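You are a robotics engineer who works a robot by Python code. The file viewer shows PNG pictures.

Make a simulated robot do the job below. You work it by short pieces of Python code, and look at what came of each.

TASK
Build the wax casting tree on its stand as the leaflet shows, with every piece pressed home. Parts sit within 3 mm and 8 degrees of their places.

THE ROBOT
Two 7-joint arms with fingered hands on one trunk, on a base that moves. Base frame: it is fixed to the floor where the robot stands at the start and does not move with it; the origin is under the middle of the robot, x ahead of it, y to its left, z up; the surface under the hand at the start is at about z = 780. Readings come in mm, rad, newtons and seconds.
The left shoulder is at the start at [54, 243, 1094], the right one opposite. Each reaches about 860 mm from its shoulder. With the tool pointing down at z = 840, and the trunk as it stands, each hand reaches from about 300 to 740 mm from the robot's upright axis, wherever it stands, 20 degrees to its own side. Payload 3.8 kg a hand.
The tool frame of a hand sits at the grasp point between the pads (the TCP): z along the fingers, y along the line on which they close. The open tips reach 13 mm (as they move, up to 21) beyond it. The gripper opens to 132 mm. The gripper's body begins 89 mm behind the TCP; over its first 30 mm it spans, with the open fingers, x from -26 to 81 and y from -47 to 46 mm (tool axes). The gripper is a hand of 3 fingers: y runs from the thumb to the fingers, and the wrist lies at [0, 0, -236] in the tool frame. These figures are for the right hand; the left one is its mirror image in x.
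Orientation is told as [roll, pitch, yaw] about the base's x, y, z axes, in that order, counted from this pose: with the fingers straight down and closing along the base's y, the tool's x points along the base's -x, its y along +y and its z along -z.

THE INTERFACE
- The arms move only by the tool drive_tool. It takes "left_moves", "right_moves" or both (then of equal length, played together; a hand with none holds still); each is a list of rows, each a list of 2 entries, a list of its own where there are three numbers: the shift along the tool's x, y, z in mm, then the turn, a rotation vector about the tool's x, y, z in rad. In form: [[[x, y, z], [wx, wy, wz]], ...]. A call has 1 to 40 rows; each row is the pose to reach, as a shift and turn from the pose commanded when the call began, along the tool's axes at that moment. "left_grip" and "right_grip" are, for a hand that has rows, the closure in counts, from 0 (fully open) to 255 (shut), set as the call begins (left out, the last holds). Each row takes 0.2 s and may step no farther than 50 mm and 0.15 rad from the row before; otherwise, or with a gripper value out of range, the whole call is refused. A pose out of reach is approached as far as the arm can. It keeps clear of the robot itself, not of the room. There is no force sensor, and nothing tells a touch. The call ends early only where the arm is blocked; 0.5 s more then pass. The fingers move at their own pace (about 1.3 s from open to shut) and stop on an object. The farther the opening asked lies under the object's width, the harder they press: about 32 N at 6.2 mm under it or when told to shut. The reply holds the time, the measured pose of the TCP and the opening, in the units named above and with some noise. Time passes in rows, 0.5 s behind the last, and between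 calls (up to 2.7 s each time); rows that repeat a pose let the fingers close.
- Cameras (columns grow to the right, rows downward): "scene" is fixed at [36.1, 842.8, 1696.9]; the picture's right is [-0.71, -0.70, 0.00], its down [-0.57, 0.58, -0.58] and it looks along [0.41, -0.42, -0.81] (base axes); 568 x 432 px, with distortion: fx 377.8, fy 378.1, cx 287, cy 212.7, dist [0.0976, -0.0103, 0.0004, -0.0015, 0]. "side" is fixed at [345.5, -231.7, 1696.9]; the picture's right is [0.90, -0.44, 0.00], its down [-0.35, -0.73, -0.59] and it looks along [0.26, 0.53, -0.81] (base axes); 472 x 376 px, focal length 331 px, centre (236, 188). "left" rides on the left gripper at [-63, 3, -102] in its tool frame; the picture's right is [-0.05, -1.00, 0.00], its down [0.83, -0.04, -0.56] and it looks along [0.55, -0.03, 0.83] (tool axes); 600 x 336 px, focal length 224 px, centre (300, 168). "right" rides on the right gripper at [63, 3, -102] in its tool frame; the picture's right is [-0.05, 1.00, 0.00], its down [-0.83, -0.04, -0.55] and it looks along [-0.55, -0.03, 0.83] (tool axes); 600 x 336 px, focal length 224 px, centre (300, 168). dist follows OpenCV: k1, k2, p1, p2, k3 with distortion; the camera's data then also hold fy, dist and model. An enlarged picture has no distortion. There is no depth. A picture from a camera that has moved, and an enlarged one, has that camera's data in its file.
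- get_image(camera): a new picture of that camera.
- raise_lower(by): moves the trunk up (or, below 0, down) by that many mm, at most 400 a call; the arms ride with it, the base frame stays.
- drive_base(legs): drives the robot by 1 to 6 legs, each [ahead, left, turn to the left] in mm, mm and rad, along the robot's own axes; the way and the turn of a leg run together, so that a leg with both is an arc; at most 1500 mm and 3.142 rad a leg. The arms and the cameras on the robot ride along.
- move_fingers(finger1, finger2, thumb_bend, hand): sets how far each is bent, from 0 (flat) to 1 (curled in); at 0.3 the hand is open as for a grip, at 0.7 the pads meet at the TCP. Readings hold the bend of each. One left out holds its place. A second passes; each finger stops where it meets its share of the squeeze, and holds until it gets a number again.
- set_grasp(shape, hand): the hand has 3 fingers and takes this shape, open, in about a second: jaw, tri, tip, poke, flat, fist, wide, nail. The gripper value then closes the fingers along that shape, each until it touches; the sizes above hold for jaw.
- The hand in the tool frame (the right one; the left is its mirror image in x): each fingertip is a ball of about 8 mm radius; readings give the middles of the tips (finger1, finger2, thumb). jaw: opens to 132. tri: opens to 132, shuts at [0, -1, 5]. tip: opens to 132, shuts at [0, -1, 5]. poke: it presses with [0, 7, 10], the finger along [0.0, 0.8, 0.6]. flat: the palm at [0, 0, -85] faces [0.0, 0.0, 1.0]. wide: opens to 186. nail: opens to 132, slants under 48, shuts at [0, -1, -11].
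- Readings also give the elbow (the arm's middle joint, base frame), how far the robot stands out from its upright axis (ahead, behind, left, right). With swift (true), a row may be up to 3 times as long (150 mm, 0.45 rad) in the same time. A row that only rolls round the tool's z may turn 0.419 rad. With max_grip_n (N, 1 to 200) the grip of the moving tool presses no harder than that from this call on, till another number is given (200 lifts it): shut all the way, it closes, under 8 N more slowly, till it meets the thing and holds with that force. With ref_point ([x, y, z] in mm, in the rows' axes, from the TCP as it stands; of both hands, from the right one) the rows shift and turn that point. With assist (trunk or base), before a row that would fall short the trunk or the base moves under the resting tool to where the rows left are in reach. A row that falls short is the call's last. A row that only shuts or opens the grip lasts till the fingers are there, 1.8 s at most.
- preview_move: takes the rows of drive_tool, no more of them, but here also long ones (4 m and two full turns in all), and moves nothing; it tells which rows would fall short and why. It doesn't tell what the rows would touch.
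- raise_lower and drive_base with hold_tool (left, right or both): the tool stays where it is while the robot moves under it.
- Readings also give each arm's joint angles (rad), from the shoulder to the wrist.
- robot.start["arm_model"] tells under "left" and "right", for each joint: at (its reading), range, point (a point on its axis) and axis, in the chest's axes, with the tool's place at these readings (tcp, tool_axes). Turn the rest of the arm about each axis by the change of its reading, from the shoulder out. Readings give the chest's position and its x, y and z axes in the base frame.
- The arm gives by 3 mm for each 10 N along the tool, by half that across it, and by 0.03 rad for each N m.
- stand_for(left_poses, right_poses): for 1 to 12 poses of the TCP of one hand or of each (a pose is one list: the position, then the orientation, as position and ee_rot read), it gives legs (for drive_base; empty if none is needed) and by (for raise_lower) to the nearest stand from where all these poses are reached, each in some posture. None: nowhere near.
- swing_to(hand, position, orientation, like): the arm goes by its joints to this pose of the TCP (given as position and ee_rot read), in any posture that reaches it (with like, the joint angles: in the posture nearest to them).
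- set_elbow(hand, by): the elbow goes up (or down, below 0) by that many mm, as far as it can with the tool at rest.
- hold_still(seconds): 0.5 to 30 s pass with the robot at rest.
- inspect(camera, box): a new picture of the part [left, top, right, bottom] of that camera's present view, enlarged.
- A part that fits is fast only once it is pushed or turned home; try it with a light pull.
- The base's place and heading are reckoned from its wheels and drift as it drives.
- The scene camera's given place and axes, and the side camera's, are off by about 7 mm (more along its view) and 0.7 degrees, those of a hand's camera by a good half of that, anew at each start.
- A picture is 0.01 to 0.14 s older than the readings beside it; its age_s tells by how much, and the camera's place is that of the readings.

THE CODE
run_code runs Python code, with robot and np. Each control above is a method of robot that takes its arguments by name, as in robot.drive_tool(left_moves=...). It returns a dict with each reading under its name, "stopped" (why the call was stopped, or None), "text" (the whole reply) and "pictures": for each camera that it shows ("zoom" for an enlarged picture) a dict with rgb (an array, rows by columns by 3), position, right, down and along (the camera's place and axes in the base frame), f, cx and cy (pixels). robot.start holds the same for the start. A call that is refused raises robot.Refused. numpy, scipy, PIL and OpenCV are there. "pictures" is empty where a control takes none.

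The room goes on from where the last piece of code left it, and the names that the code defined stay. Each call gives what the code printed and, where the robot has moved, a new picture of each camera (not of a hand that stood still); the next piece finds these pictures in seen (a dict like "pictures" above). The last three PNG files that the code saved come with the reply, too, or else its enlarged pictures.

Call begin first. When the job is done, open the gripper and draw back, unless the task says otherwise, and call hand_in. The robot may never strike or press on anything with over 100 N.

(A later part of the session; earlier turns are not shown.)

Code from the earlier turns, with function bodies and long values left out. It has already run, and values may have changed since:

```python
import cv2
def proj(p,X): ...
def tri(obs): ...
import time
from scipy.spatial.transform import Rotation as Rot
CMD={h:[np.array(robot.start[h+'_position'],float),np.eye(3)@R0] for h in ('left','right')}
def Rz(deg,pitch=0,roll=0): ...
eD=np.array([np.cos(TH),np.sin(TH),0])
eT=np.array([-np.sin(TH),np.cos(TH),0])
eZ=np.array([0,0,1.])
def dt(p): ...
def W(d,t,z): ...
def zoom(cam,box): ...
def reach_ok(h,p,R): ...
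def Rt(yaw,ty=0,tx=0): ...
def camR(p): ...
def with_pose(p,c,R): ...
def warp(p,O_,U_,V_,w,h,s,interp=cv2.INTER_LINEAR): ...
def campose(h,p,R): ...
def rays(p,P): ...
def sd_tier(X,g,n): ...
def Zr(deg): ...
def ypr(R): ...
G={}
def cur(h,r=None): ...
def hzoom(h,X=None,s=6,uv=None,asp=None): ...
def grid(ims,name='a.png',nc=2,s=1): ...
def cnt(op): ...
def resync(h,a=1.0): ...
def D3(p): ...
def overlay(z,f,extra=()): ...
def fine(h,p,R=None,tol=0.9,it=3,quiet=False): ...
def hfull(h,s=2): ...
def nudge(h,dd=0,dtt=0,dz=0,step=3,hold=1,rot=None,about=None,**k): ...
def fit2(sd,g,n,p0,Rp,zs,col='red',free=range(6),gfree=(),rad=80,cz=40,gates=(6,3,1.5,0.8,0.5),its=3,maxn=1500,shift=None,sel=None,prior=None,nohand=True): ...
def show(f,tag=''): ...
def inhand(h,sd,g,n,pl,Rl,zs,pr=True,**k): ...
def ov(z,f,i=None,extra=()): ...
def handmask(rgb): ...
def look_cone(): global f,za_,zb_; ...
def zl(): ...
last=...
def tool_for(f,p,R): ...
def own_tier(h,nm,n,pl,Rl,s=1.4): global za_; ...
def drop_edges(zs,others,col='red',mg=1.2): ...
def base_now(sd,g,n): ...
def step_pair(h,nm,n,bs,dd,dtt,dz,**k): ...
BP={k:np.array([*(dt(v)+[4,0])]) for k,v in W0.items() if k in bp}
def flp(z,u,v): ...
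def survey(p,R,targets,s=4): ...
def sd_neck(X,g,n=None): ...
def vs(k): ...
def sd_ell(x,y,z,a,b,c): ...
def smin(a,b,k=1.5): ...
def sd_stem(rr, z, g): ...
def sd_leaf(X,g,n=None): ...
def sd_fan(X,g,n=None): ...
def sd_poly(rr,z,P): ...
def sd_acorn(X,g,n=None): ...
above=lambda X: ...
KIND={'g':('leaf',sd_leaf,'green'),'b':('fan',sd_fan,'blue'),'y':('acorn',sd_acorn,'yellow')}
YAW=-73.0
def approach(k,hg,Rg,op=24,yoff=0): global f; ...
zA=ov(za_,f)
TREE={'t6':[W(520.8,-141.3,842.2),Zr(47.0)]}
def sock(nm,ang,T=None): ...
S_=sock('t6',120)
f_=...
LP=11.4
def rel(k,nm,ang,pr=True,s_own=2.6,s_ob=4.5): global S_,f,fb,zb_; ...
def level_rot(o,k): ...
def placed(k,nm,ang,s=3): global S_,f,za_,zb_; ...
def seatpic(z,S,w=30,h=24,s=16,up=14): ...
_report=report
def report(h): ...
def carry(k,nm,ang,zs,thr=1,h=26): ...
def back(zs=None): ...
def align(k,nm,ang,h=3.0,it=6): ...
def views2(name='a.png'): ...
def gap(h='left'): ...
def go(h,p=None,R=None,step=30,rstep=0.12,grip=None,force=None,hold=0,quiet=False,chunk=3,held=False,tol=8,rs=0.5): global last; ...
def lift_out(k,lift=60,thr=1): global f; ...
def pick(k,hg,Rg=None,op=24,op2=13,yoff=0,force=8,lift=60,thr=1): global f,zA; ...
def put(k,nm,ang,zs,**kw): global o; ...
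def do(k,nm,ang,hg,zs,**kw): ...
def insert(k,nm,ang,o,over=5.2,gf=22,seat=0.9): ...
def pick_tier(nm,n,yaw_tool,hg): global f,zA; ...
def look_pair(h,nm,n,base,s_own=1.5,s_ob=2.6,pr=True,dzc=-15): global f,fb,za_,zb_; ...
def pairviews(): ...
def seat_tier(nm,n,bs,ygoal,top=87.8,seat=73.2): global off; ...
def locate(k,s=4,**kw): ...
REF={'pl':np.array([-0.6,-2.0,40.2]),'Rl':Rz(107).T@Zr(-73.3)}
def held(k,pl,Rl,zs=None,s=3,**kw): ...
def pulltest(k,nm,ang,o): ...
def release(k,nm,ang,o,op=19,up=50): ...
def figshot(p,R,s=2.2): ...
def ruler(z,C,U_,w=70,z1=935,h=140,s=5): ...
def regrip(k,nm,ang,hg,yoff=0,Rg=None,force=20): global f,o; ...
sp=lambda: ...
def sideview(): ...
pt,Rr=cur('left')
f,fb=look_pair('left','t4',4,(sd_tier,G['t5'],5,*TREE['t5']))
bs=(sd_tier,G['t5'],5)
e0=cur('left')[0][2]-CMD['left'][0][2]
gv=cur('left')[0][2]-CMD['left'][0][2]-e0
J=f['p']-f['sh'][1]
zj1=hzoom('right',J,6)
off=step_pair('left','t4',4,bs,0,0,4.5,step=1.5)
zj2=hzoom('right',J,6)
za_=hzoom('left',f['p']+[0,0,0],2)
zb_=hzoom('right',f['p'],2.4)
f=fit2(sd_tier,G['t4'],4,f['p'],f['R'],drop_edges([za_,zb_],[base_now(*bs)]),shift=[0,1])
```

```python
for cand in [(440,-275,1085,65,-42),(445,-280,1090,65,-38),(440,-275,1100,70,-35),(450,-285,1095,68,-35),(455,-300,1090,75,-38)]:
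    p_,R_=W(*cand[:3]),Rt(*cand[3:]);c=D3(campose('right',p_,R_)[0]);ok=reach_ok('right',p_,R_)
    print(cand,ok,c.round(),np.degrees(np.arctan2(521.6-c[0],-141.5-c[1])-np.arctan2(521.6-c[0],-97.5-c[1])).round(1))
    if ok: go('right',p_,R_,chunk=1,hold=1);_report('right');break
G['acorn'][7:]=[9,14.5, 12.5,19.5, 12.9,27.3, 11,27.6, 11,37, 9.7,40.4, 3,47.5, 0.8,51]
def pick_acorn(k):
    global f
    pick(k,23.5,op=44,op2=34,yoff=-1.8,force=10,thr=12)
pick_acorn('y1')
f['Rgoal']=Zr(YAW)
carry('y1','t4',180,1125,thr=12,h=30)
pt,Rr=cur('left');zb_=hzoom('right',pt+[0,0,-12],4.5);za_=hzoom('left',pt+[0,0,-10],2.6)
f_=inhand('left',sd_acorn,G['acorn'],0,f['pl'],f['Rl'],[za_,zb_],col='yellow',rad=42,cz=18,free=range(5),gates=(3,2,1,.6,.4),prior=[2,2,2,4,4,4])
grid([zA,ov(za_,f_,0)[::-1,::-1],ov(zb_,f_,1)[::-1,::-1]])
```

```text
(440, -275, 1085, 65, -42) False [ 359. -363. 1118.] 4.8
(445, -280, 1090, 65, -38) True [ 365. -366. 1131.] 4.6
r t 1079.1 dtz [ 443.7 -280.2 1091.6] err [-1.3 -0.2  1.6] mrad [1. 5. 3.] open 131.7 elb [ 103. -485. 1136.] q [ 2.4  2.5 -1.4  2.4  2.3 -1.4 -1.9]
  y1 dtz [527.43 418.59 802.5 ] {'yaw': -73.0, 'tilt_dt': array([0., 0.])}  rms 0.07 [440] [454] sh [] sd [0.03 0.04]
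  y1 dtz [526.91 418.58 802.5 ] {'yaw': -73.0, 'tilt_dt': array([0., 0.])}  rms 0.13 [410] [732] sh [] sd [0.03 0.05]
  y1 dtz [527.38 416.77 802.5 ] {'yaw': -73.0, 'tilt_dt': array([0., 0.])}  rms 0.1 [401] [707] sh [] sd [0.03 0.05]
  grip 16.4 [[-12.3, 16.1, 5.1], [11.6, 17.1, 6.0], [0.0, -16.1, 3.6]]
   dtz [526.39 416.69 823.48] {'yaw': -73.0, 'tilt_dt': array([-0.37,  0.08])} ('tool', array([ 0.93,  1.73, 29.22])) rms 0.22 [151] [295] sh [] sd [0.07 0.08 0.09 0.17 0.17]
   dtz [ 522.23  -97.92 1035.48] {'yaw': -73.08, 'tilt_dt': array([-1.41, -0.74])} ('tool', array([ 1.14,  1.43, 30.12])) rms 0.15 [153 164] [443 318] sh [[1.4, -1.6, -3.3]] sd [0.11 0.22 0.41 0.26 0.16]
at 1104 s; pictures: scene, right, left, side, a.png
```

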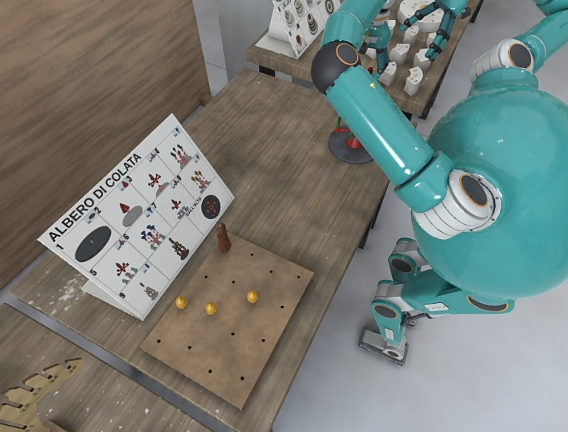

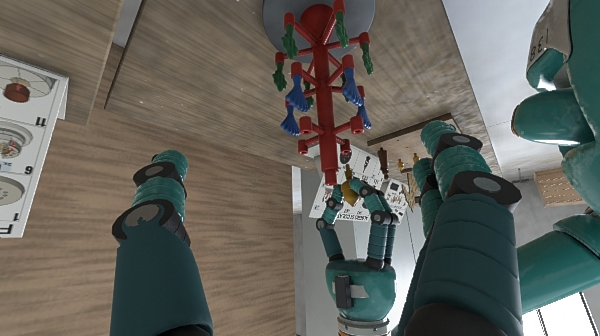

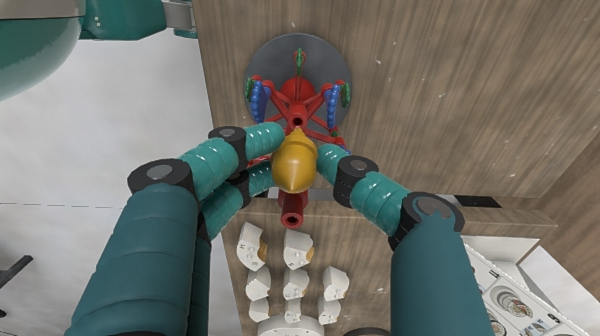

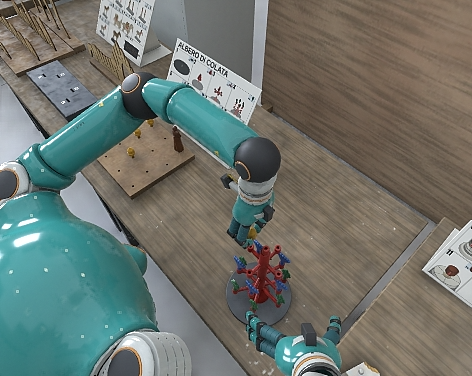

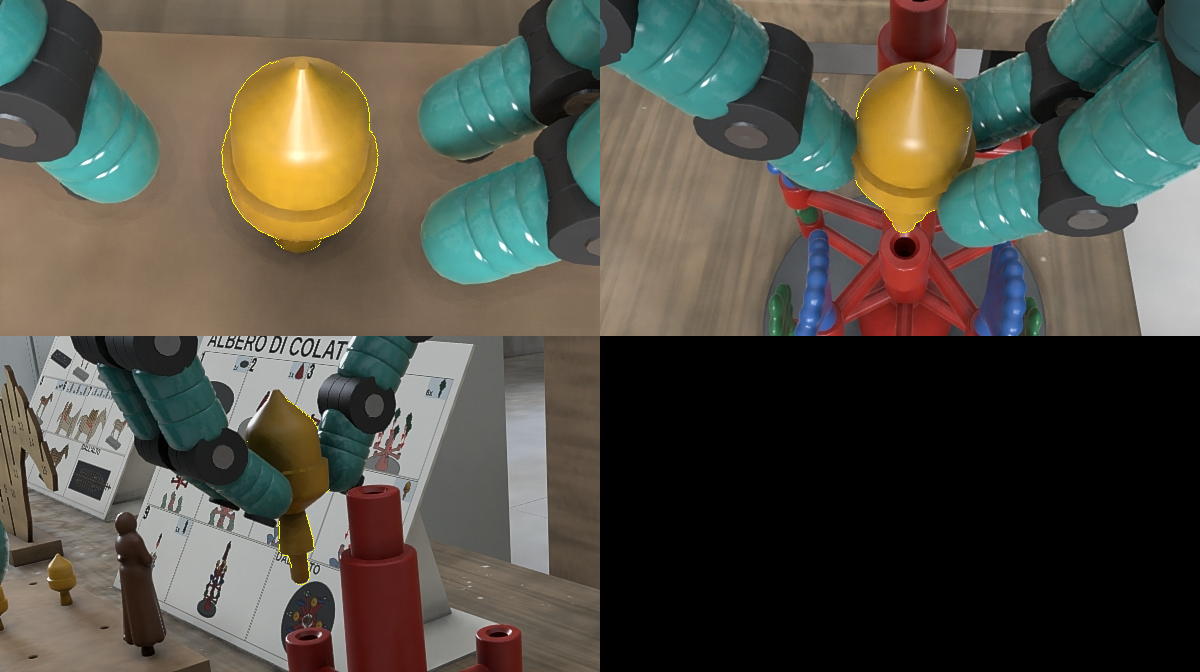

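```python
zt_=hzoom('right',W(521.6,-130,1020),3)
ft=fit2(sd_tier,G['t4'],4,*TREE['t4'],[za_,zt_],free=[0,1,2],gates=(3,1.5,.8,.5),shift=[0,1]);show(ft)
zb2=with_pose(zb_,zb_['position']+ft['sh'][1],camR(zb_))
f_=inhand('left',sd_acorn,G['acorn'],0,f['pl'],f['Rl'],[za_,zb2],col='yellow',rad=42,cz=18,free=range(5),gates=(5,3,2,1,.6,.4),prior=[2,2,2,4,4,4],shift=[0,.1])
def prof(z,P,w=40):
    v=P-z['position'];u=np.cross(v,eZ);u/=np.linalg.norm(u);im=warp(z,P-u*w/2+60*eZ,u,-eZ,w,80,9,cv2.INTER_CUBIC)[0].copy()
    for a_ in range(0,80,5): cv2.line(im,(0,a_*9),(w*9,a_*9),(255,255,255) if a_%10==0 else (130,130,130),1);cv2.putText(im,str(60-a_),(2,a_*9-2),0,.4,(0,255,255),1)
    for a_ in range(0,w,5): cv2.line(im,(a_*9,0),(a_*9,720),(255,255,255) if a_==w//2 else (130,130,130),1)
    return im
zy=hzoom('right',W(*BP['y2'],825),6)
grid([prof(zb2,f_['p']),ov(zb2,f_,1)[::-1,::-1],ov(za_,f_,0)[::-1,::-1]],nc=3,s=.9)
```

```text
dtz [ 521.76 -143.05  989.3 ] {'yaw': 16.0, 'tilt_dt': array([0., 0.])}  rms 0.16 [124 918] [1006 1308] sh [[1.2, -1.5, -1.7]] sd [0.14 0.43 0.45]
   dtz [ 522.26  -97.29 1036.98] {'yaw': -73.11, 'tilt_dt': array([-1.84, -1.2 ])} ('tool', array([ 0.51,  1.41, 28.63])) rms 0.12 [146 165] [443 318] sh [[-0.1, 0.1, -0.0]] sd [0.06 0.08 0.13 0.22 0.14]
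at 1104 s; pictures: a.png
```

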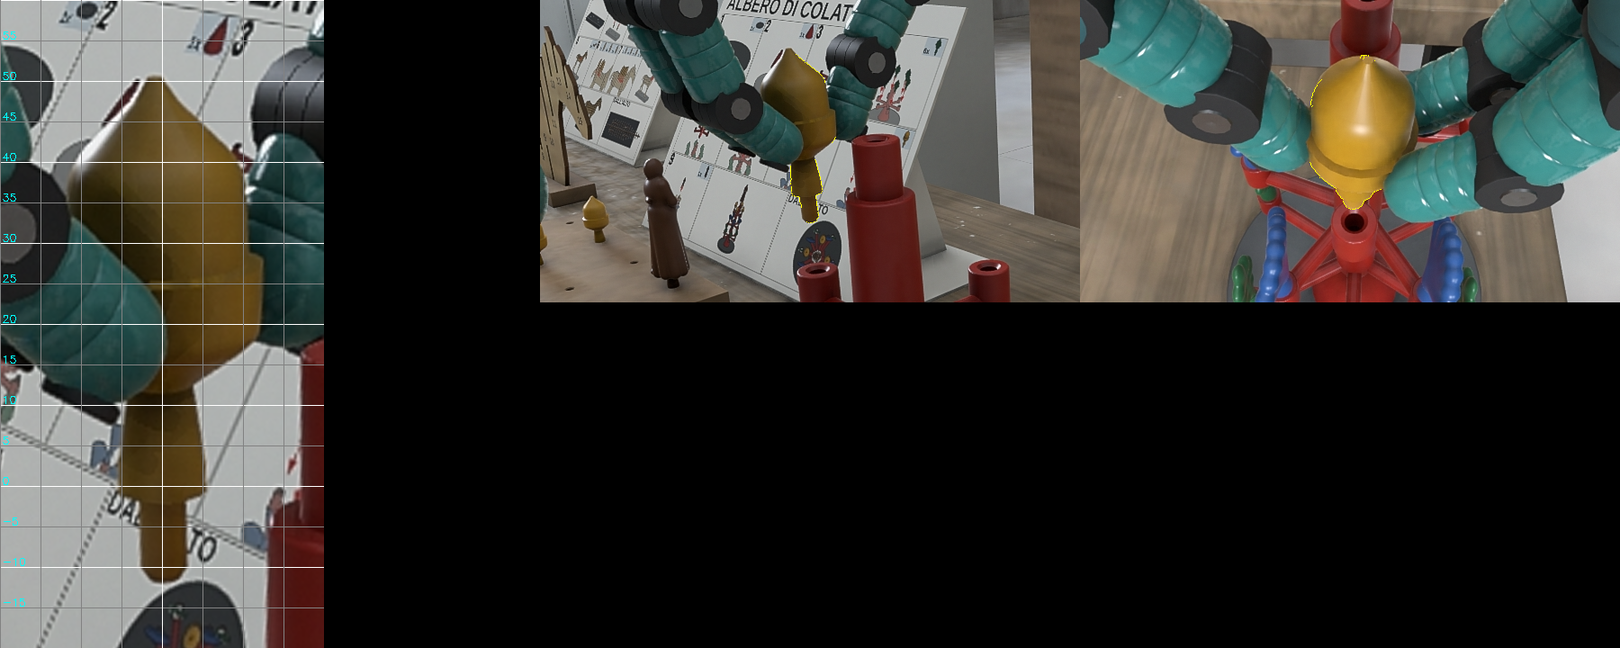

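```python
def sd_tree(X,g,n):
    d=sd_tier(X,G['t4'],4)
    d=np.minimum(d,sd_tier((X+[0,0,74.3])@Zr(71.5-16.0),G['t5'],5))
    d=np.minimum(d,sd_tier((X+[0,0,148.6])@Zr(47.0-16.0),G['t6'],6))
    return d
def sock(nm,ang,T=None):
    p,R=TREE[nm] if T is None else T;g=G[nm];n=int(nm[1])
    if ang is None: return p+R@np.array([0,0,g[3]])
    y0=np.degrees(np.arctan2(R[1,0],R[0,0]));k=np.round((YAW+ang-y0)/(360/n));a=np.radians(k*360/n)
    return p+R@np.array([g[4]*np.cos(a),g[4]*np.sin(a),g[7]])
def fit_tree(zs,**kw):
    kw.setdefault('free',[0,1,2]);kw.setdefault('prior',[2,2,2,1,1,1])
    return fit2(sd_tree,G['t4'],4,*TREE['t4'],zs,rad=150,cz=-40,gates=(3,1.5,.8,.5),its=2,maxn=600,**kw)
def rel(k,nm,ang,pr=True,s_own=2.4,s_ob=4.2):
    global f,fb,zb_,S_
    pt,Rr=cur('left');pp=pt+Rr@f['pl'];zb_=hzoom('right',pp+[0,0,6],s_ob)
    S0=sock(nm,ang);ins=pp[2]-S0[2]
    f=held(k,f['pl'],f['Rl'],[zb_],s=s_own,pr=False,sel=(lambda X:X[:,2]>-max(ins-2.5,0.3)) if ins<14 else None)
    zb2=with_pose(zb_,zb_['position']+f['sh'][1],camR(zb_))
    fb=fit_tree([za_,zb2])
    S_=sock(nm,ang,(fb['p'],fb['R']));tip=f['p']-LP*f['R'][:,2]
    o=dict(tip=D3(tip-S_),base=D3(f['p']-S_),tilt=np.degrees(dt(f['R'][:,2])),yaw=np.degrees(np.arctan2(f['R'][1,0],f['R'][0,0]))-YAW,tipw=tip)
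    if pr: print('    tip',o['tip'].round(1),'base',o['base'].round(1),'tilt',o['tilt'].round(1),'yaw',round(o['yaw'],1),'pl',f['pl'].round(1),'n',f['n'],fb['n'],'rms',round(f['rms'],2),round(fb['rms'],2),'sh',f['sh'][1].round(1))
    return o
def placed(k,nm,ang,s=2.6):
    global f,za_,zb_,S_
    pn,sd,col=KIND[k[0]];S0=sock(nm,ang);za_=hzoom('left',S0+[0,0,15],s);zb_=hzoom('right',S0+[0,0,18],3.6)
    ft=fit_tree([za_,zb_],shift=[0,1]);S_=sock(nm,ang,(ft['p'],ft['R']))
    zb2=with_pose(zb_,zb_['position']+ft['sh'][1],camR(zb_))
    f=fit2(sd,G[pn],0,S_+[0,0,.7],Zr(YAW),[za_,zb2],col=col,rad=42,cz=18,sel=above,free=range(5 if k[0]=='y' else 6),gates=(3,1.5,.8,.5),shift=[0,.1]);f['sh']=ft['sh']
    print('  PLACED',k,nm,ang,'off',D3(f['p']-S_).round(1),ypr(f['R']),f['n'],'tier',D3(ft['p']).round(1))
f=f_;REF['pl'],REF['Rl']=f['pl'],f['Rl']
t0=time.time();o=align('y1','t4',180);print(time.time()-t0)
grid([overlay(dict(za_,rgb=ov(za_,f,0,[S_])),dict(X=fb['X'][fb['vi']==0]))[::-1,::-1],ov(zb_,f,1,[S_-f['sh'][1]])[::-1,::-1]])
```

```text
tip [ 0.3  1.6 18.6] base [-0.   1.3 29.9] tilt [-1.9 -1.2] yaw -0.1 pl [ 0.3  1.5 28.2] n [146 160] [328 451] rms 0.11 0.19 sh [ 1.5 -0.2 -1.6]
    tip [0.3 1.2 4.7] base [ 0.4  1.2 16.1] tilt [0.3 0. ] yaw 0.4 pl [ 0.3  1.5 28.3] n [157 145] [306 481] rms 0.13 0.18 sh [ 1.   0.3 -1.2]
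    tip [-0.1 -0.   3.6] base [-0.1  0.  15. ] tilt [0.3 0.2] yaw 0.2 pl [ 0.5  1.5 28.6] n [137 156] [313 434] rms 0.14 0.18 sh [ 1.8 -0.  -0.3]
11.624348163604736
at 1106 s; pictures: scene, left, side, a.png
```

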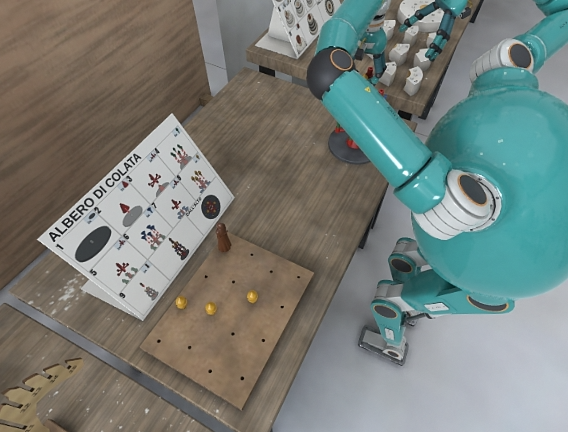

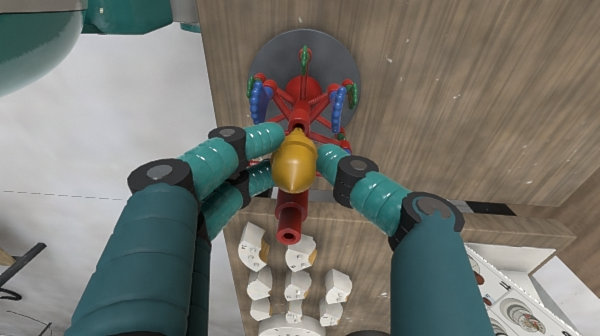

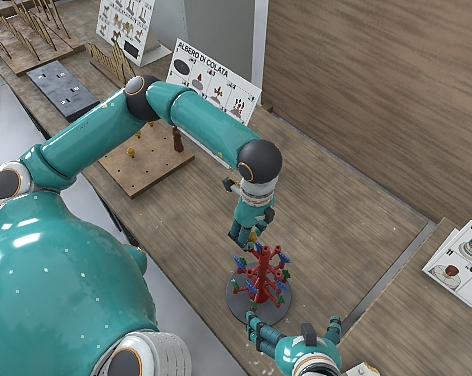

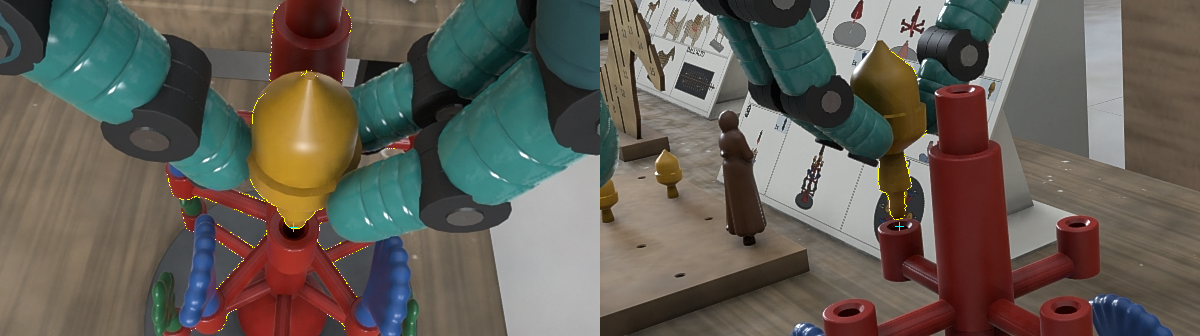

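```python
o=insert('y1','t4',180,o);release('y1','t4',180,o,op=40,up=52);_report('left')
grid([seatpic(hzoom('right',S_+[0,0,3],6),S_-f['sh'][1],w=24,h=21,s=16,up=13),zb_['rgb'][::-1,::-1]])
```

```text
tip [-0.4  0.2 -3.1] base [-0.3  0.   8.3] tilt [ 0.3 -0.8] yaw 0.2 pl [ 0.1  1.3 28.6] n [117 118] [337 474] rms 0.14 0.17 sh [ 0.4 -0.  -0.3]
    tip [-0.4  0.2 -9.7] base [-0.3 -0.   1.7] tilt [ 0.2 -1. ] yaw 0.3 pl [-0.   1.3 28.5] n [121  97] [316 485] rms 0.14 0.19 sh [ 1.1 -0.8  0.6]
    tip [ -0.5   0.2 -10.5] base [-0.4  0.   0.9] tilt [ 0.5 -0.9] yaw 0.2 pl [ 0.3  1.7 28.3] n [131  82] [277 503] rms 0.15 0.18 sh [ 2.6 -1.5 -1.7]
    give 3.3 mm
    pull: slid in fingers 1.7 rose 0.1
  PLACED y1 t4 180 off [-0.5 -0.5  1.2] {'yaw': -72.99, 'tilt_dt': array([0.91, 0.37])} [209 143] tier [ 522.2 -141.1  991.4]
l t 1116.8 dtz [ 525.6  -96.2 1091.4] err [1.  1.7 0.2] mrad [-1.  5.  6.] open 40.1 elb [ 494.  199. 1271.] q [ 2.5  0.4 -1.3  1.3 -1.1  1.7  1.5]
at 1117 s; pictures: scene, left, side, a.png
```

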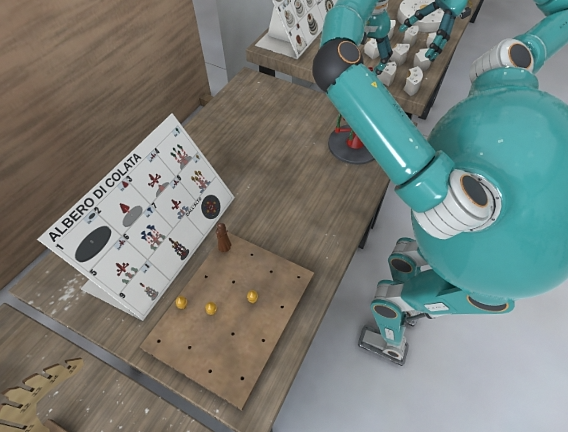

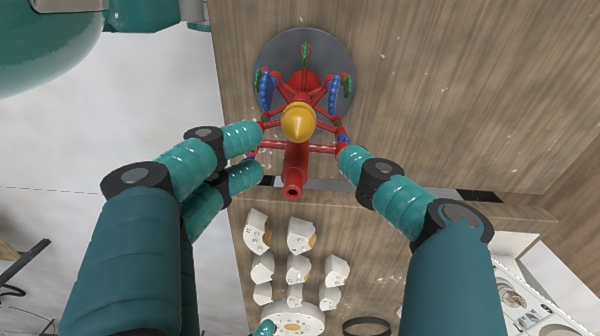

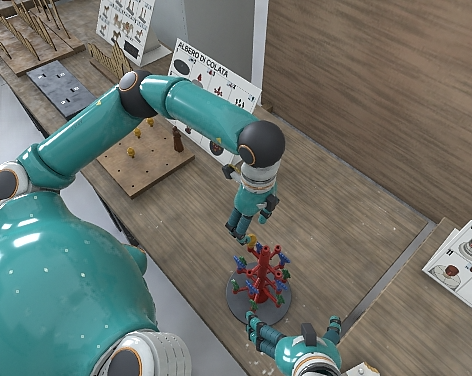

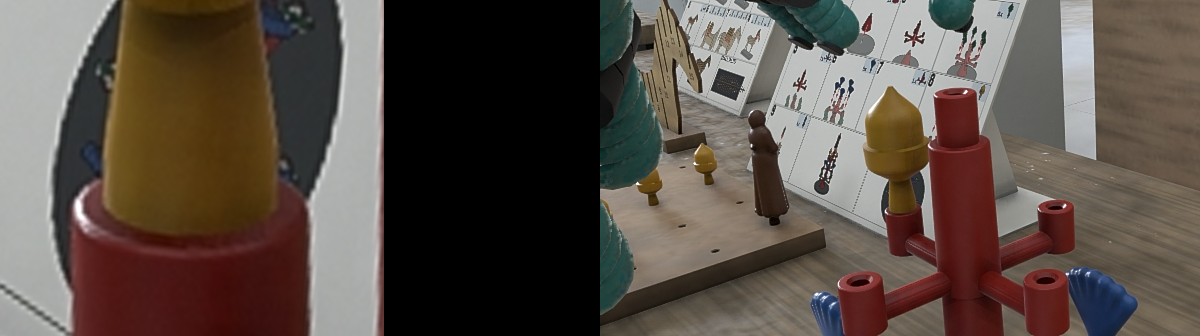

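```python
def acorn(k,ang,dy):
    global o
    p0=CMD['left'][0];go('left',[p0[0],p0[1],1112],quiet=True,step=20);go('left',W(520,120,1112),quiet=True)
    go('left',W(520,300,1020),Rz(107),quiet=True);go('left',W(510,440,950),quiet=True)
    pick_acorn(k);f['Rgoal']=Zr(YAW+dy)
    carry(k,'t4',ang,1125,thr=12,h=28);o=rel(k,'t4',ang);REF['pl'],REF['Rl']=f['pl'],f['Rl'];o=align(k,'t4',ang)
def finish_acorn(k,ang):
    global o
    o=insert(k,'t4',ang,o);release(k,'t4',ang,o,op=40,up=52);_report('left')
    grid([seatpic(hzoom('right',S_+[0,0,3],6),S_-f['sh'][1],w=24,h=21,s=16,up=13),zb_['rgb'][::-1,::-1]])
go('right',W(460,-315,1085),Rt(82,-42),chunk=1,hold=1);_report('right')
acorn('y2',90,-90);_report('left')
grid([ov(za_,f,0,[S_])[::-1,::-1],ov(zb_,f,1,[S_-f['sh'][1]])[::-1,::-1]])
```

```text
r t 1118.8 dtz [ 462.9 -314.2 1085.3] err [2.9 0.8 0.3] mrad [-1.  5.  4.] open 131.7 elb [ 130. -494. 1135.] q [ 2.5  2.4 -1.6  2.1  2.4 -1.5 -2.4]
  y2 dtz [526.26 508.75 802.5 ] {'yaw': -73.0, 'tilt_dt': array([0., 0.])}  rms 0.05 [464] [464] sh [] sd [0.03 0.04]
  y2 dtz [526.19 508.65 802.5 ] {'yaw': -73.0, 'tilt_dt': array([0., 0.])}  rms 0.12 [414] [504] sh [] sd [0.03 0.05]
  grip 17.5 [[-12.5, 16.7, 5.6], [12.2, 16.6, 5.2], [-0.3, -17.7, 3.5]]
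   dtz [525.86 507.85 823.01] {'yaw': -73.0, 'tilt_dt': array([-0.29, -0.05])} ('tool', array([ 0.56,  1.9 , 27.69])) rms 0.14 [191] [554] sh [] sd [0.06 0.07 0.09 0.15 0.14]
    tip [ 0.7  0.8 17.1] base [ 0.8  1.  28.5] tilt [0.5 0.9] yaw -90.3 pl [ 1.   1.9 27.8] n [136 148] [336 427] rms 0.16 0.21 sh [-1.2  0.9  0.8]
    tip [ 0.7  0.8 17.2] base [ 0.8  0.9 28.6] tilt [0.7 0.6] yaw -90.3 pl [ 1.1  2.  28. ] n [140 148] [300 431] rms 0.16 0.21 sh [-1.4  0.6  0.8]
    tip [-0.1  0.3  3.2] base [ 0.2  0.5 14.6] tilt [1.  1.1] yaw -90.3 pl [ 0.9  1.8 28.3] n [133 144] [278 462] rms 0.17 0.2 sh [-0.3  0.  -0.4]
    tip [-0.4 -0.9  4.5] base [-0.5 -0.9 15.9] tilt [-0.4 -0.4] yaw -90.1 pl [ 1.   1.8 28.1] n [153 148] [306 441] rms 0.15 0.2 sh [-0.3  0.1  0. ]
    tip [-0.8 -0.   2.9] base [-0.7 -0.1 14.3] tilt [ 0.2 -0.5] yaw -90.1 pl [ 0.9  1.7 28.3] n [129 147] [291 449] rms 0.16 0.2 sh [ 1.  -0.2  0.3]
l t 1156.5 dtz [ 565.8 -146.1 1050.8] err [ 0.6 -1.   2.1] mrad [ 0. -1. -1.] open 17.2 elb [ 480.  133. 1240.] q [ 2.4  0.1 -1.3  1.  -1.2  1.7 -0.2]
at 1157 s; pictures: scene, right, left, side, a.png
```

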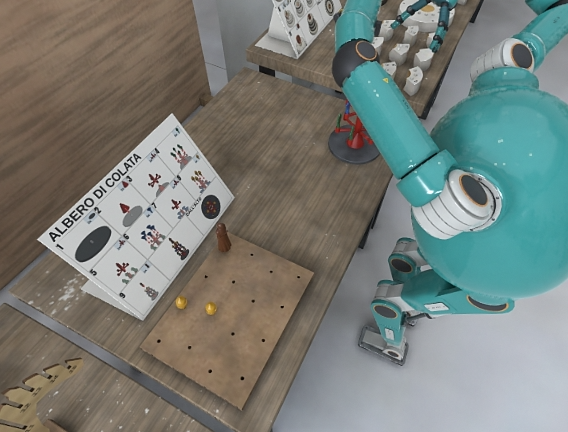

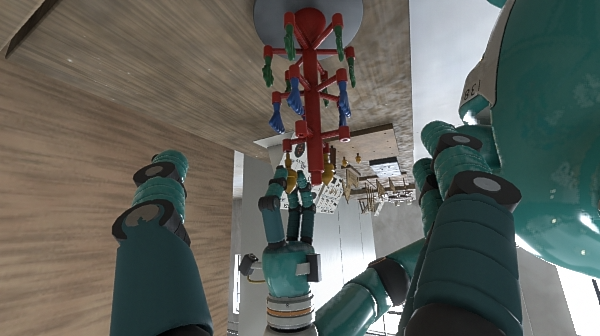

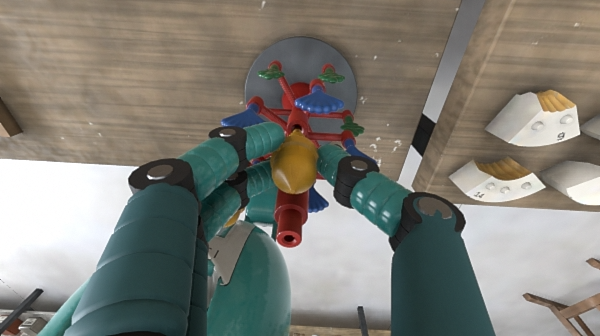

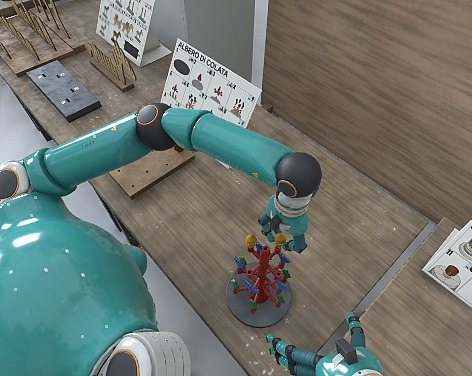

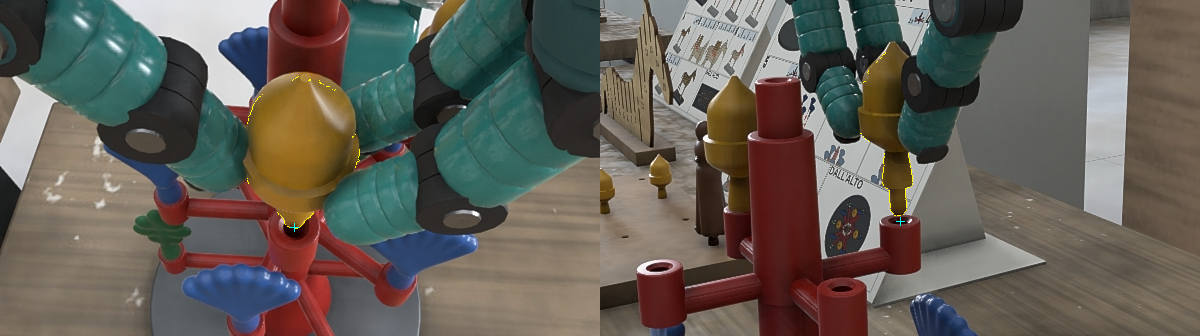

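```python
finish_acorn('y2',90)
```

```text
tip [-0.5  0.6 -3.8] base [-0.6  0.4  7.6] tilt [-0.3 -0.8] yaw -90.1 pl [ 0.5  2.  28. ] n [112  87] [186 440] rms 0.17 0.21 sh [-0.1 -0.3 -1.3]
    tip [-0.5  0.5 -9.3] base [-0.6  0.3  2.1] tilt [-0.6 -1.2] yaw -90.1 pl [ 0.9  2.3 27.7] n [111  82] [266 442] rms 0.16 0.2 sh [-0.7  0.1 -0.1]
    tip [-0.3  0.8 -9.1] base [-0.2  0.5  2.3] tilt [ 0.8 -1.7] yaw -90.1 pl [ 1.8  2.8 27.7] n [122  81] [225 432] rms 0.17 0.2 sh [-1.5 -0.4 -2.1]
    give 4.5 mm
    pull: slid in fingers 2.7 rose -1.0
  PLACED y2 t4 90 off [-0.3 -0.1  1.4] {'yaw': -73.01, 'tilt_dt': array([0.07, 0.28])} [211 158] tier [ 523.  -142.2  990.4]
l t 1167.8 dtz [ 565.7 -144.8 1089.9] err [ 0.5  0.3 -0.8] mrad [-1. -3. -3.] open 38.8 elb [ 466.  127. 1257.] q [ 2.5  0.1 -1.3  0.9 -1.2  1.8 -0.2]
at 1168 s; pictures: scene, left, side, a.png
```

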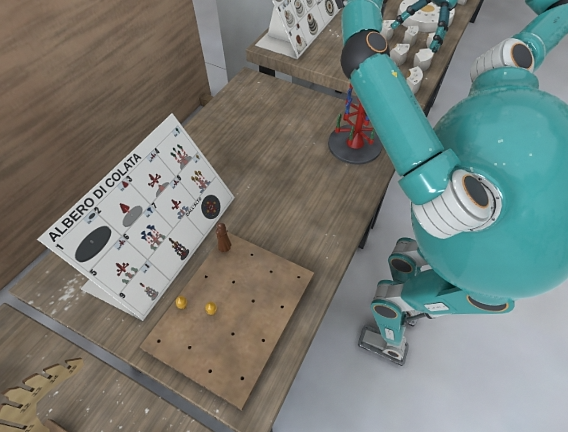

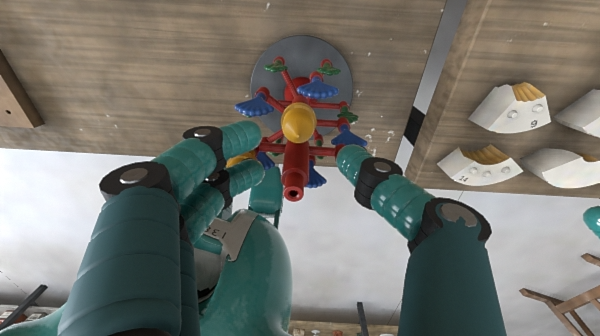

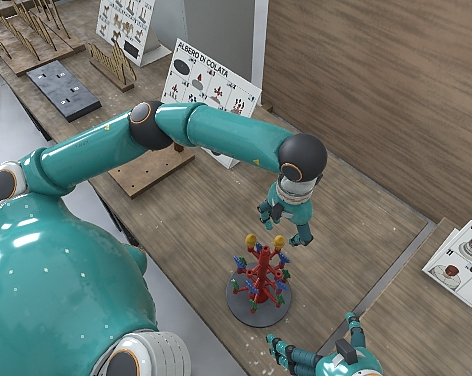

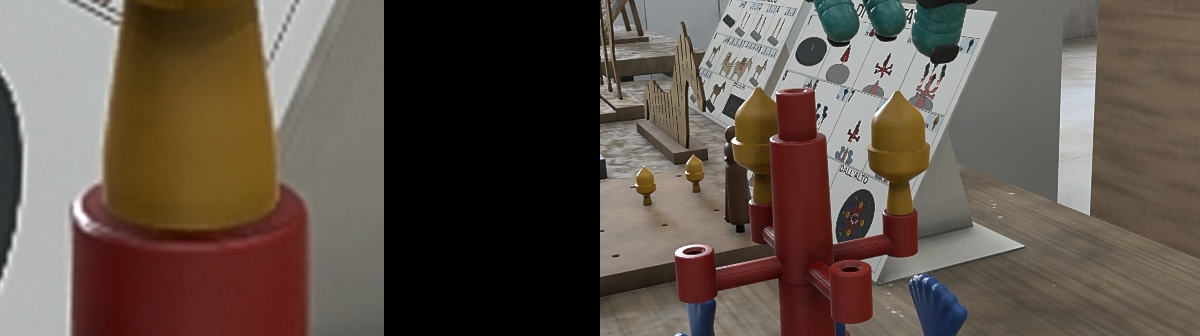

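```python
def obs_at(z_,yaw=82,d_=460,t_=-315,ty=-45):
    p_,R_=W(d_,t_,z_),Rt(yaw,ty)
    assert reach_ok('right',p_,R_)
    go('right',p_,R_,chunk=1,hold=2,quiet=True);print('camera',D3(campose('right',*cur('right'))[0]).round())
def seats(lst,nc=4,name='a.png'):
    ims=[]
    for nm,a_ in lst:
        S0=sock(nm,a_);im=seatpic(hzoom('right',S0+[0,0,3],6),S0,w=22,h=18,s=14,up=10).copy();cv2.putText(im,f'{nm} {a_}',(3,14),0,.5,(255,255,0),1);ims.append(im)
    grid(ims,name,nc=nc)
obs_at(983,d_=465,t_=-315)
seats([('t4',90),('t4',180),('t4',0),('t4',270)])
```

```text
camera [ 411. -426. 1008.]
at 1170 s; pictures: scene, right, side, a.png
```

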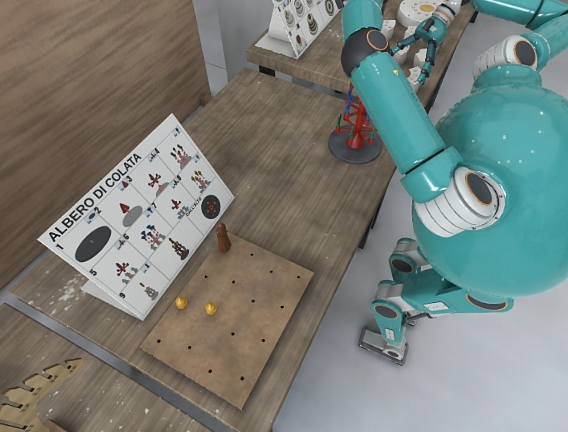

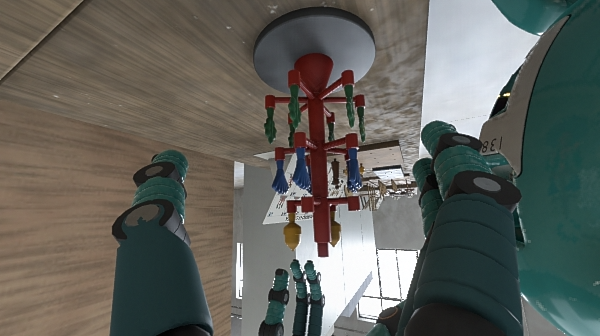

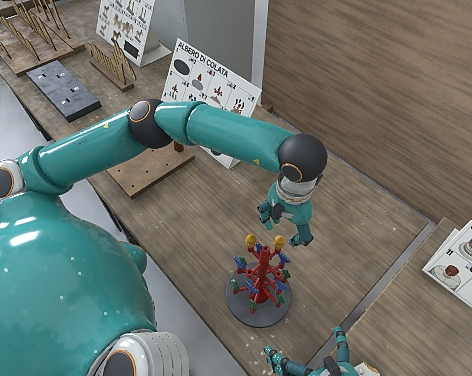

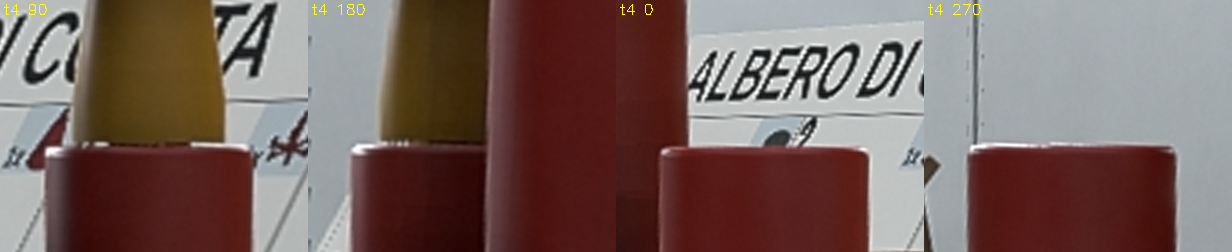

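```python
Rg=CMD['left'][1].copy();pb=f['p'].copy();resync('left');pg=pb+[0,0,27.5]-1.8*Rg[:,1]
fine('left',pg+[0,0,45],Rg,it=2,quiet=True);go('left',pg,step=10,hold=1);fine('left',pg,it=2,tol=1.2,quiet=True)
go('left',grip=255,force=28,hold=6)
S0=sock('t4',90);sp=lambda:seatpic(hzoom('right',S0+[0,0,3],6),S0,w=22,h=18,s=14,up=10)
ims=[sp()];e0=cur('left')[0][2]-CMD['left'][0][2]
for dz in (-4,-3.5):
    nudge('left',0,0,dz,step=1.2,hold=2);print('give',cur('left')[0][2]-CMD['left'][0][2]-e0);ims.append(sp())
nudge('left',0,0,7,step=2)
go('left',grip=cnt(40),hold=3,quiet=True);go('left',CMD['left'][0]+[0,0,52],step=10,hold=1,quiet=True);ims.append(sp())
grid(ims,nc=4)
```

```text
give 4.400000000000091
give 7.400000000000091
at 1184 s; pictures: scene, side, a.png
```

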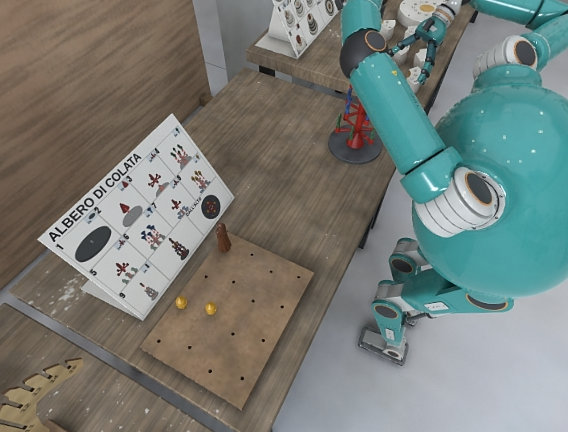

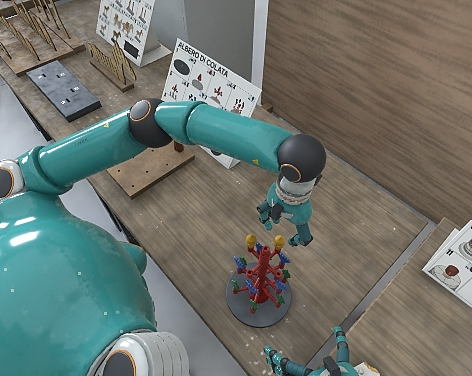

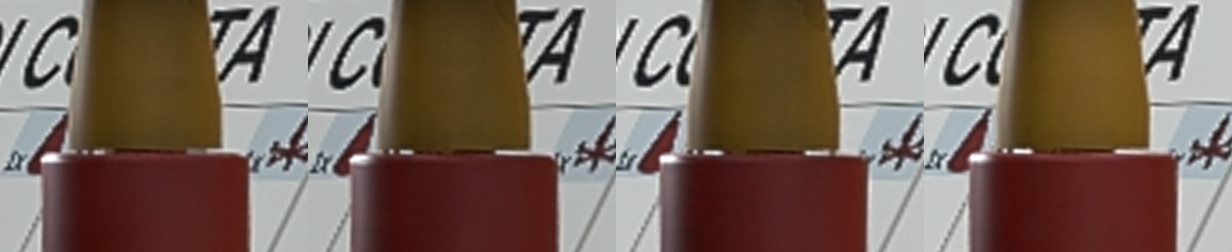

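```python
obs_at(1075,ty=-42)
acorn('y4',270,-90);finish_acorn('y4',270)
```

```text
camera [ 410. -423. 1108.]
  y4 dtz [597.81 578.49 802.5 ] {'yaw': -73.0, 'tilt_dt': array([0., 0.])}  rms 0.07 [466] [466] sh [] sd [0.03 0.04]
  y4 dtz [596.49 577.49 802.5 ] {'yaw': -73.0, 'tilt_dt': array([0., 0.])}  rms 0.12 [392] [713] sh [] sd [0.03 0.05]
  y4 dtz [596.69 577.92 802.5 ] {'yaw': -73.0, 'tilt_dt': array([0., 0.])}  rms 0.12 [403] [489] sh [] sd [0.03 0.05]
  grip 18.0 [[-11.6, 15.4, 4.5], [11.8, 14.9, 4.3], [-0.2, -17.4, 3.8]]
   dtz [597.86 578.24 822.53] {'yaw': -73.11, 'tilt_dt': array([0.25, 0.16])} ('tool', array([ 0.04,  1.14, 27.77])) rms 0.16 [177] [330] sh [] sd [0.06 0.07 0.09 0.17 0.16]
l t 1214.4 dtz [561.4 517.9 918.2] err [-1.5 -1.6 -0.6] mrad [11.  2.  6.] open 14.7 elb [ 279.  594. 1206.] q [ 1.6  1.9 -1.4  1.9 -1.3  1.4  0.4]
Traceback (most recent call last):
  File "code106", line 3, in <module>
    acorn('y4',270,-90);finish_acorn('y4',270)
    ~~~~~^^^^^^^^^^^^^^
  File "code102", line 7, in acorn
    carry(k,'t4',ang,1125,thr=12,h=28);o=rel(k,'t4',ang);REF['pl'],REF['Rl']=f['pl'],f['Rl'];o=align(k,'t4',ang)
    ~~~~~^^^^^^^^^^^^^^^^^^^^^^^^^^^^^
  File "code65", line 28, in carry
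    go('left',W(np.clip(p0[0],490,540),max(min(p0[1],480),330),max(p0[2],925)),step=25,held=thr,quiet=True)
    ~~^^^^^^^^^^^^^^^^^^^^^^^^^^^^^^^^^^^^^^^^^^^^^^^^^^^^^^^^^^^^^^^^^^^^^^^^^^^^^^^^^^^^^^^^^^^^^^^^^^^^^
  File "code69", line 14, in go
    if held and gap(h)<12+held: _report(h);raise RuntimeError('lost the part')
                                           ^^^^^^^^^^^^^^^^^^^^^^^^^^^^^^^^^^^
RuntimeError: lost the part
at 1214 s; pictures: scene, right, left, side, 1985_zoom.png, 1987_zoom.png, 1992_zoom.png
```

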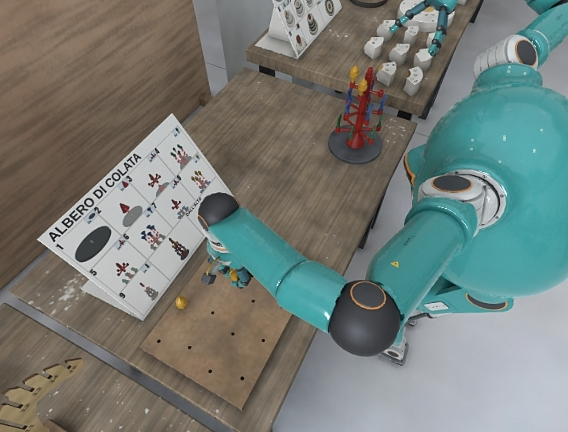

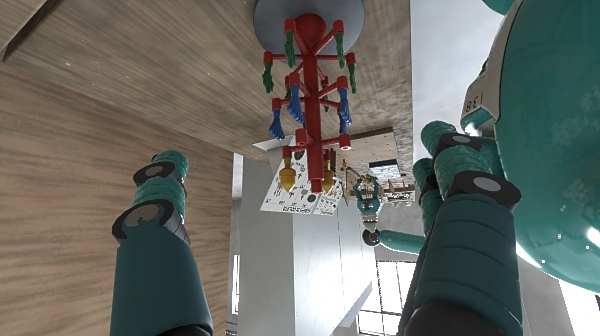

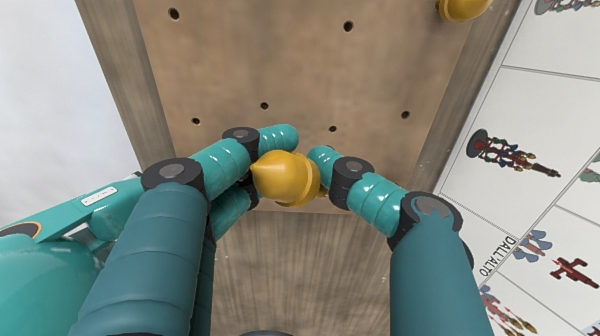

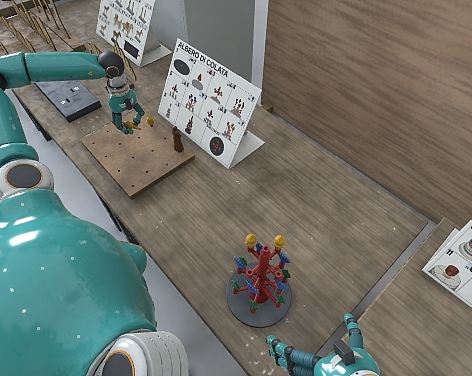

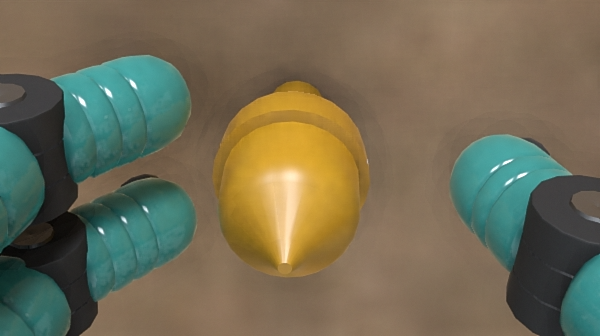

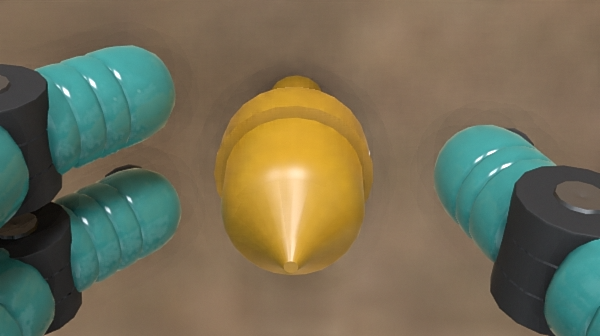

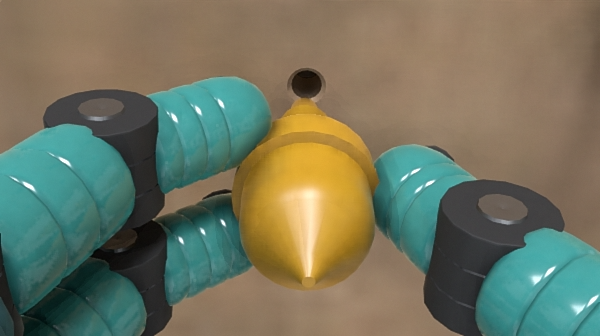

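```python
print(last['left_fingertips'],last['left_bend'],last['left_opening'])
pt,Rr=cur('left');za_=hzoom('left',pt+[0,0,5],2.6);zb_=hzoom('right',pt,6)
u,v=proj(seen['side'],pt)[0];zs_=zoom('side',[u-39,v-31,u+40,v+32]);u,v=proj(seen['scene'],pt)[0];zc_=zoom('scene',[u-47,v-36,u+48,v+36])
grid([za_['rgb'][::-1,::-1],cv2.resize(zb_['rgb'][::-1,::-1][84:252,150:450],None,fx=2,fy=2,interpolation=cv2.INTER_CUBIC),zs_,zc_])
```

```text
[[-12.0, 9.5, 2.6], [12.0, 11.5, 2.4], [0.3, -11.6, 1.8]] [0.7, 0.69, 0.66] 14.7
at 1215 s; pictures: a.png
```

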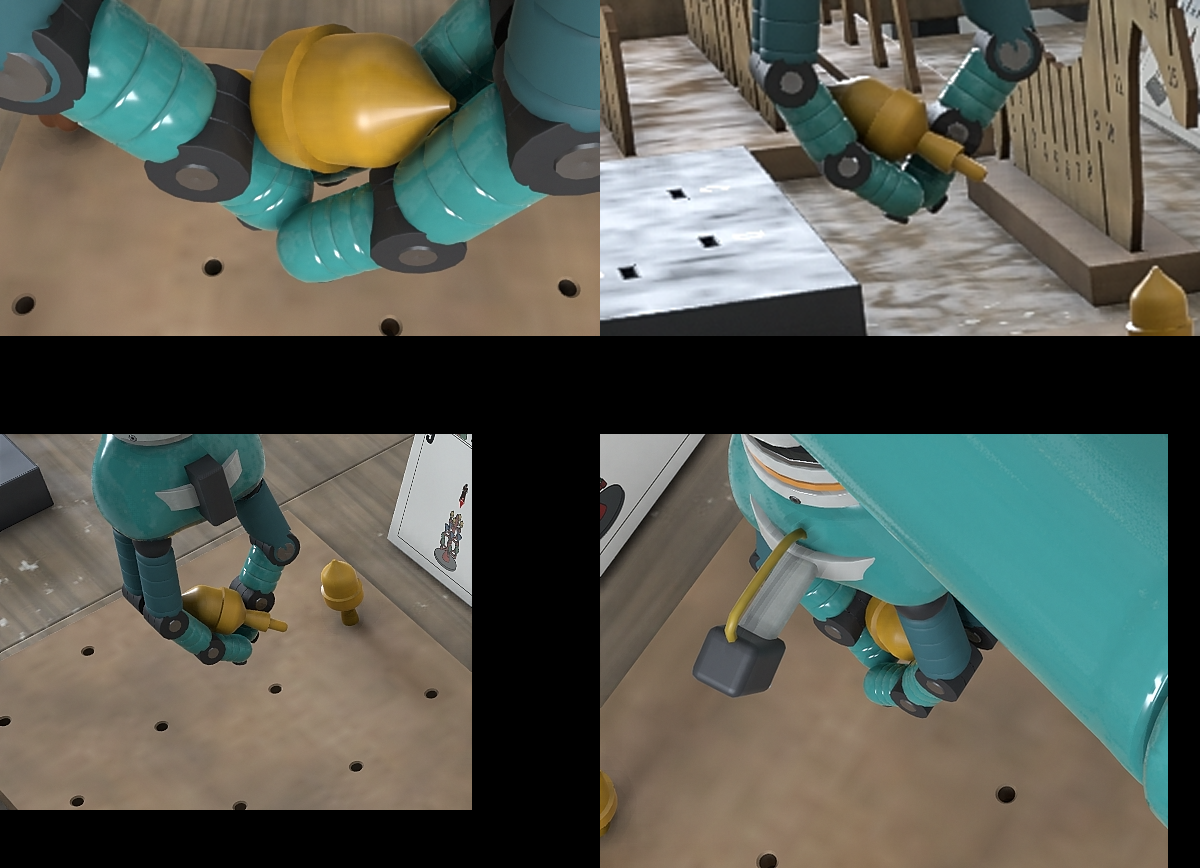

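```python
last=robot.hold_still(seconds=0.5);print(last['left_fingertips'],last['left_bend'],last['left_opening'])
pt,Rr=cur('left');za_=hzoom('left',pt+[0,0,12],2.6);zb_=hzoom('right',pt,6)
def Rax(a):
    a=np.array(a,float);a/=np.linalg.norm(a);w=np.cross(eZ,a);return Rot.from_rotvec(w/np.linalg.norm(w)*np.arccos(a[2])).as_matrix()
apex,e=tri([flp(za_,455,103),flp(zb_,150+232/2,84+88/2)]);print(D3(apex-pt),e)
best=None
for tt in (0.2,0.45,0.7):
    R_=Rax(-.75*eD+tt*eT+.45*eZ);p_=apex-50*R_[:,2]
    ff=fit2(sd_acorn,G['acorn'],0,p_,R_,[za_,zb_],col='yellow',rad=45,cz=25,free=range(5),gates=(8,5,3,2,1,.6),shift=[0,1.5]);print(D3(ff['p']-pt),D3(ff['R'][:,2]),ff['n'],ff['N'],ff['rms'],ff['sh'][1])
    if best is None or ff['n'].sum()>best['n'].sum(): best=ff
print('tool frame base',Rr.T@(best['p']-pt),'axis',Rr.T@best['R'][:,2],'cup centre',Rr.T@(best['p']+24*best['R'][:,2]-pt))
grid([ov(za_,best,0)[::-1,::-1],cv2.resize(ov(zb_,best,1)[::-1,::-1][84:252,150:450],None,fx=2,fy=2,interpolation=cv2.INTER_CUBIC)])
```

```text
[[-12.3, 3.5, 4.3], [12.4, 3.1, 4.0], [-0.3, -4.4, 2.7]] [0.72, 0.72, 0.71] 0.1
[-22.15  -2.44  29.23] [2.3, 2.3]
[ 15.37 -16.04   6.84] [-0.75  0.42  0.51] [295  64] [403 165] 0.2632817436452123 [-0.58 -0.06  0.05]
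[ 14.3 -20.9   6.3] [-0.7   0.53  0.47] [223  65] [403 165] 0.2608501257201682 [-0.28 -0.42 -1.7 ]
[ 13.18 -23.72   6.41] [-0.66  0.61  0.44] [186  71] [403 165] 0.3139431916829087 [-0.21 -0.78 -2.37]
tool frame base [ 16.17 -15.14  -7.04] axis [-0.43  0.75 -0.51] cup centre [  5.86   2.79 -19.22]
at 1216 s; pictures: scene, left, side, a.png
```

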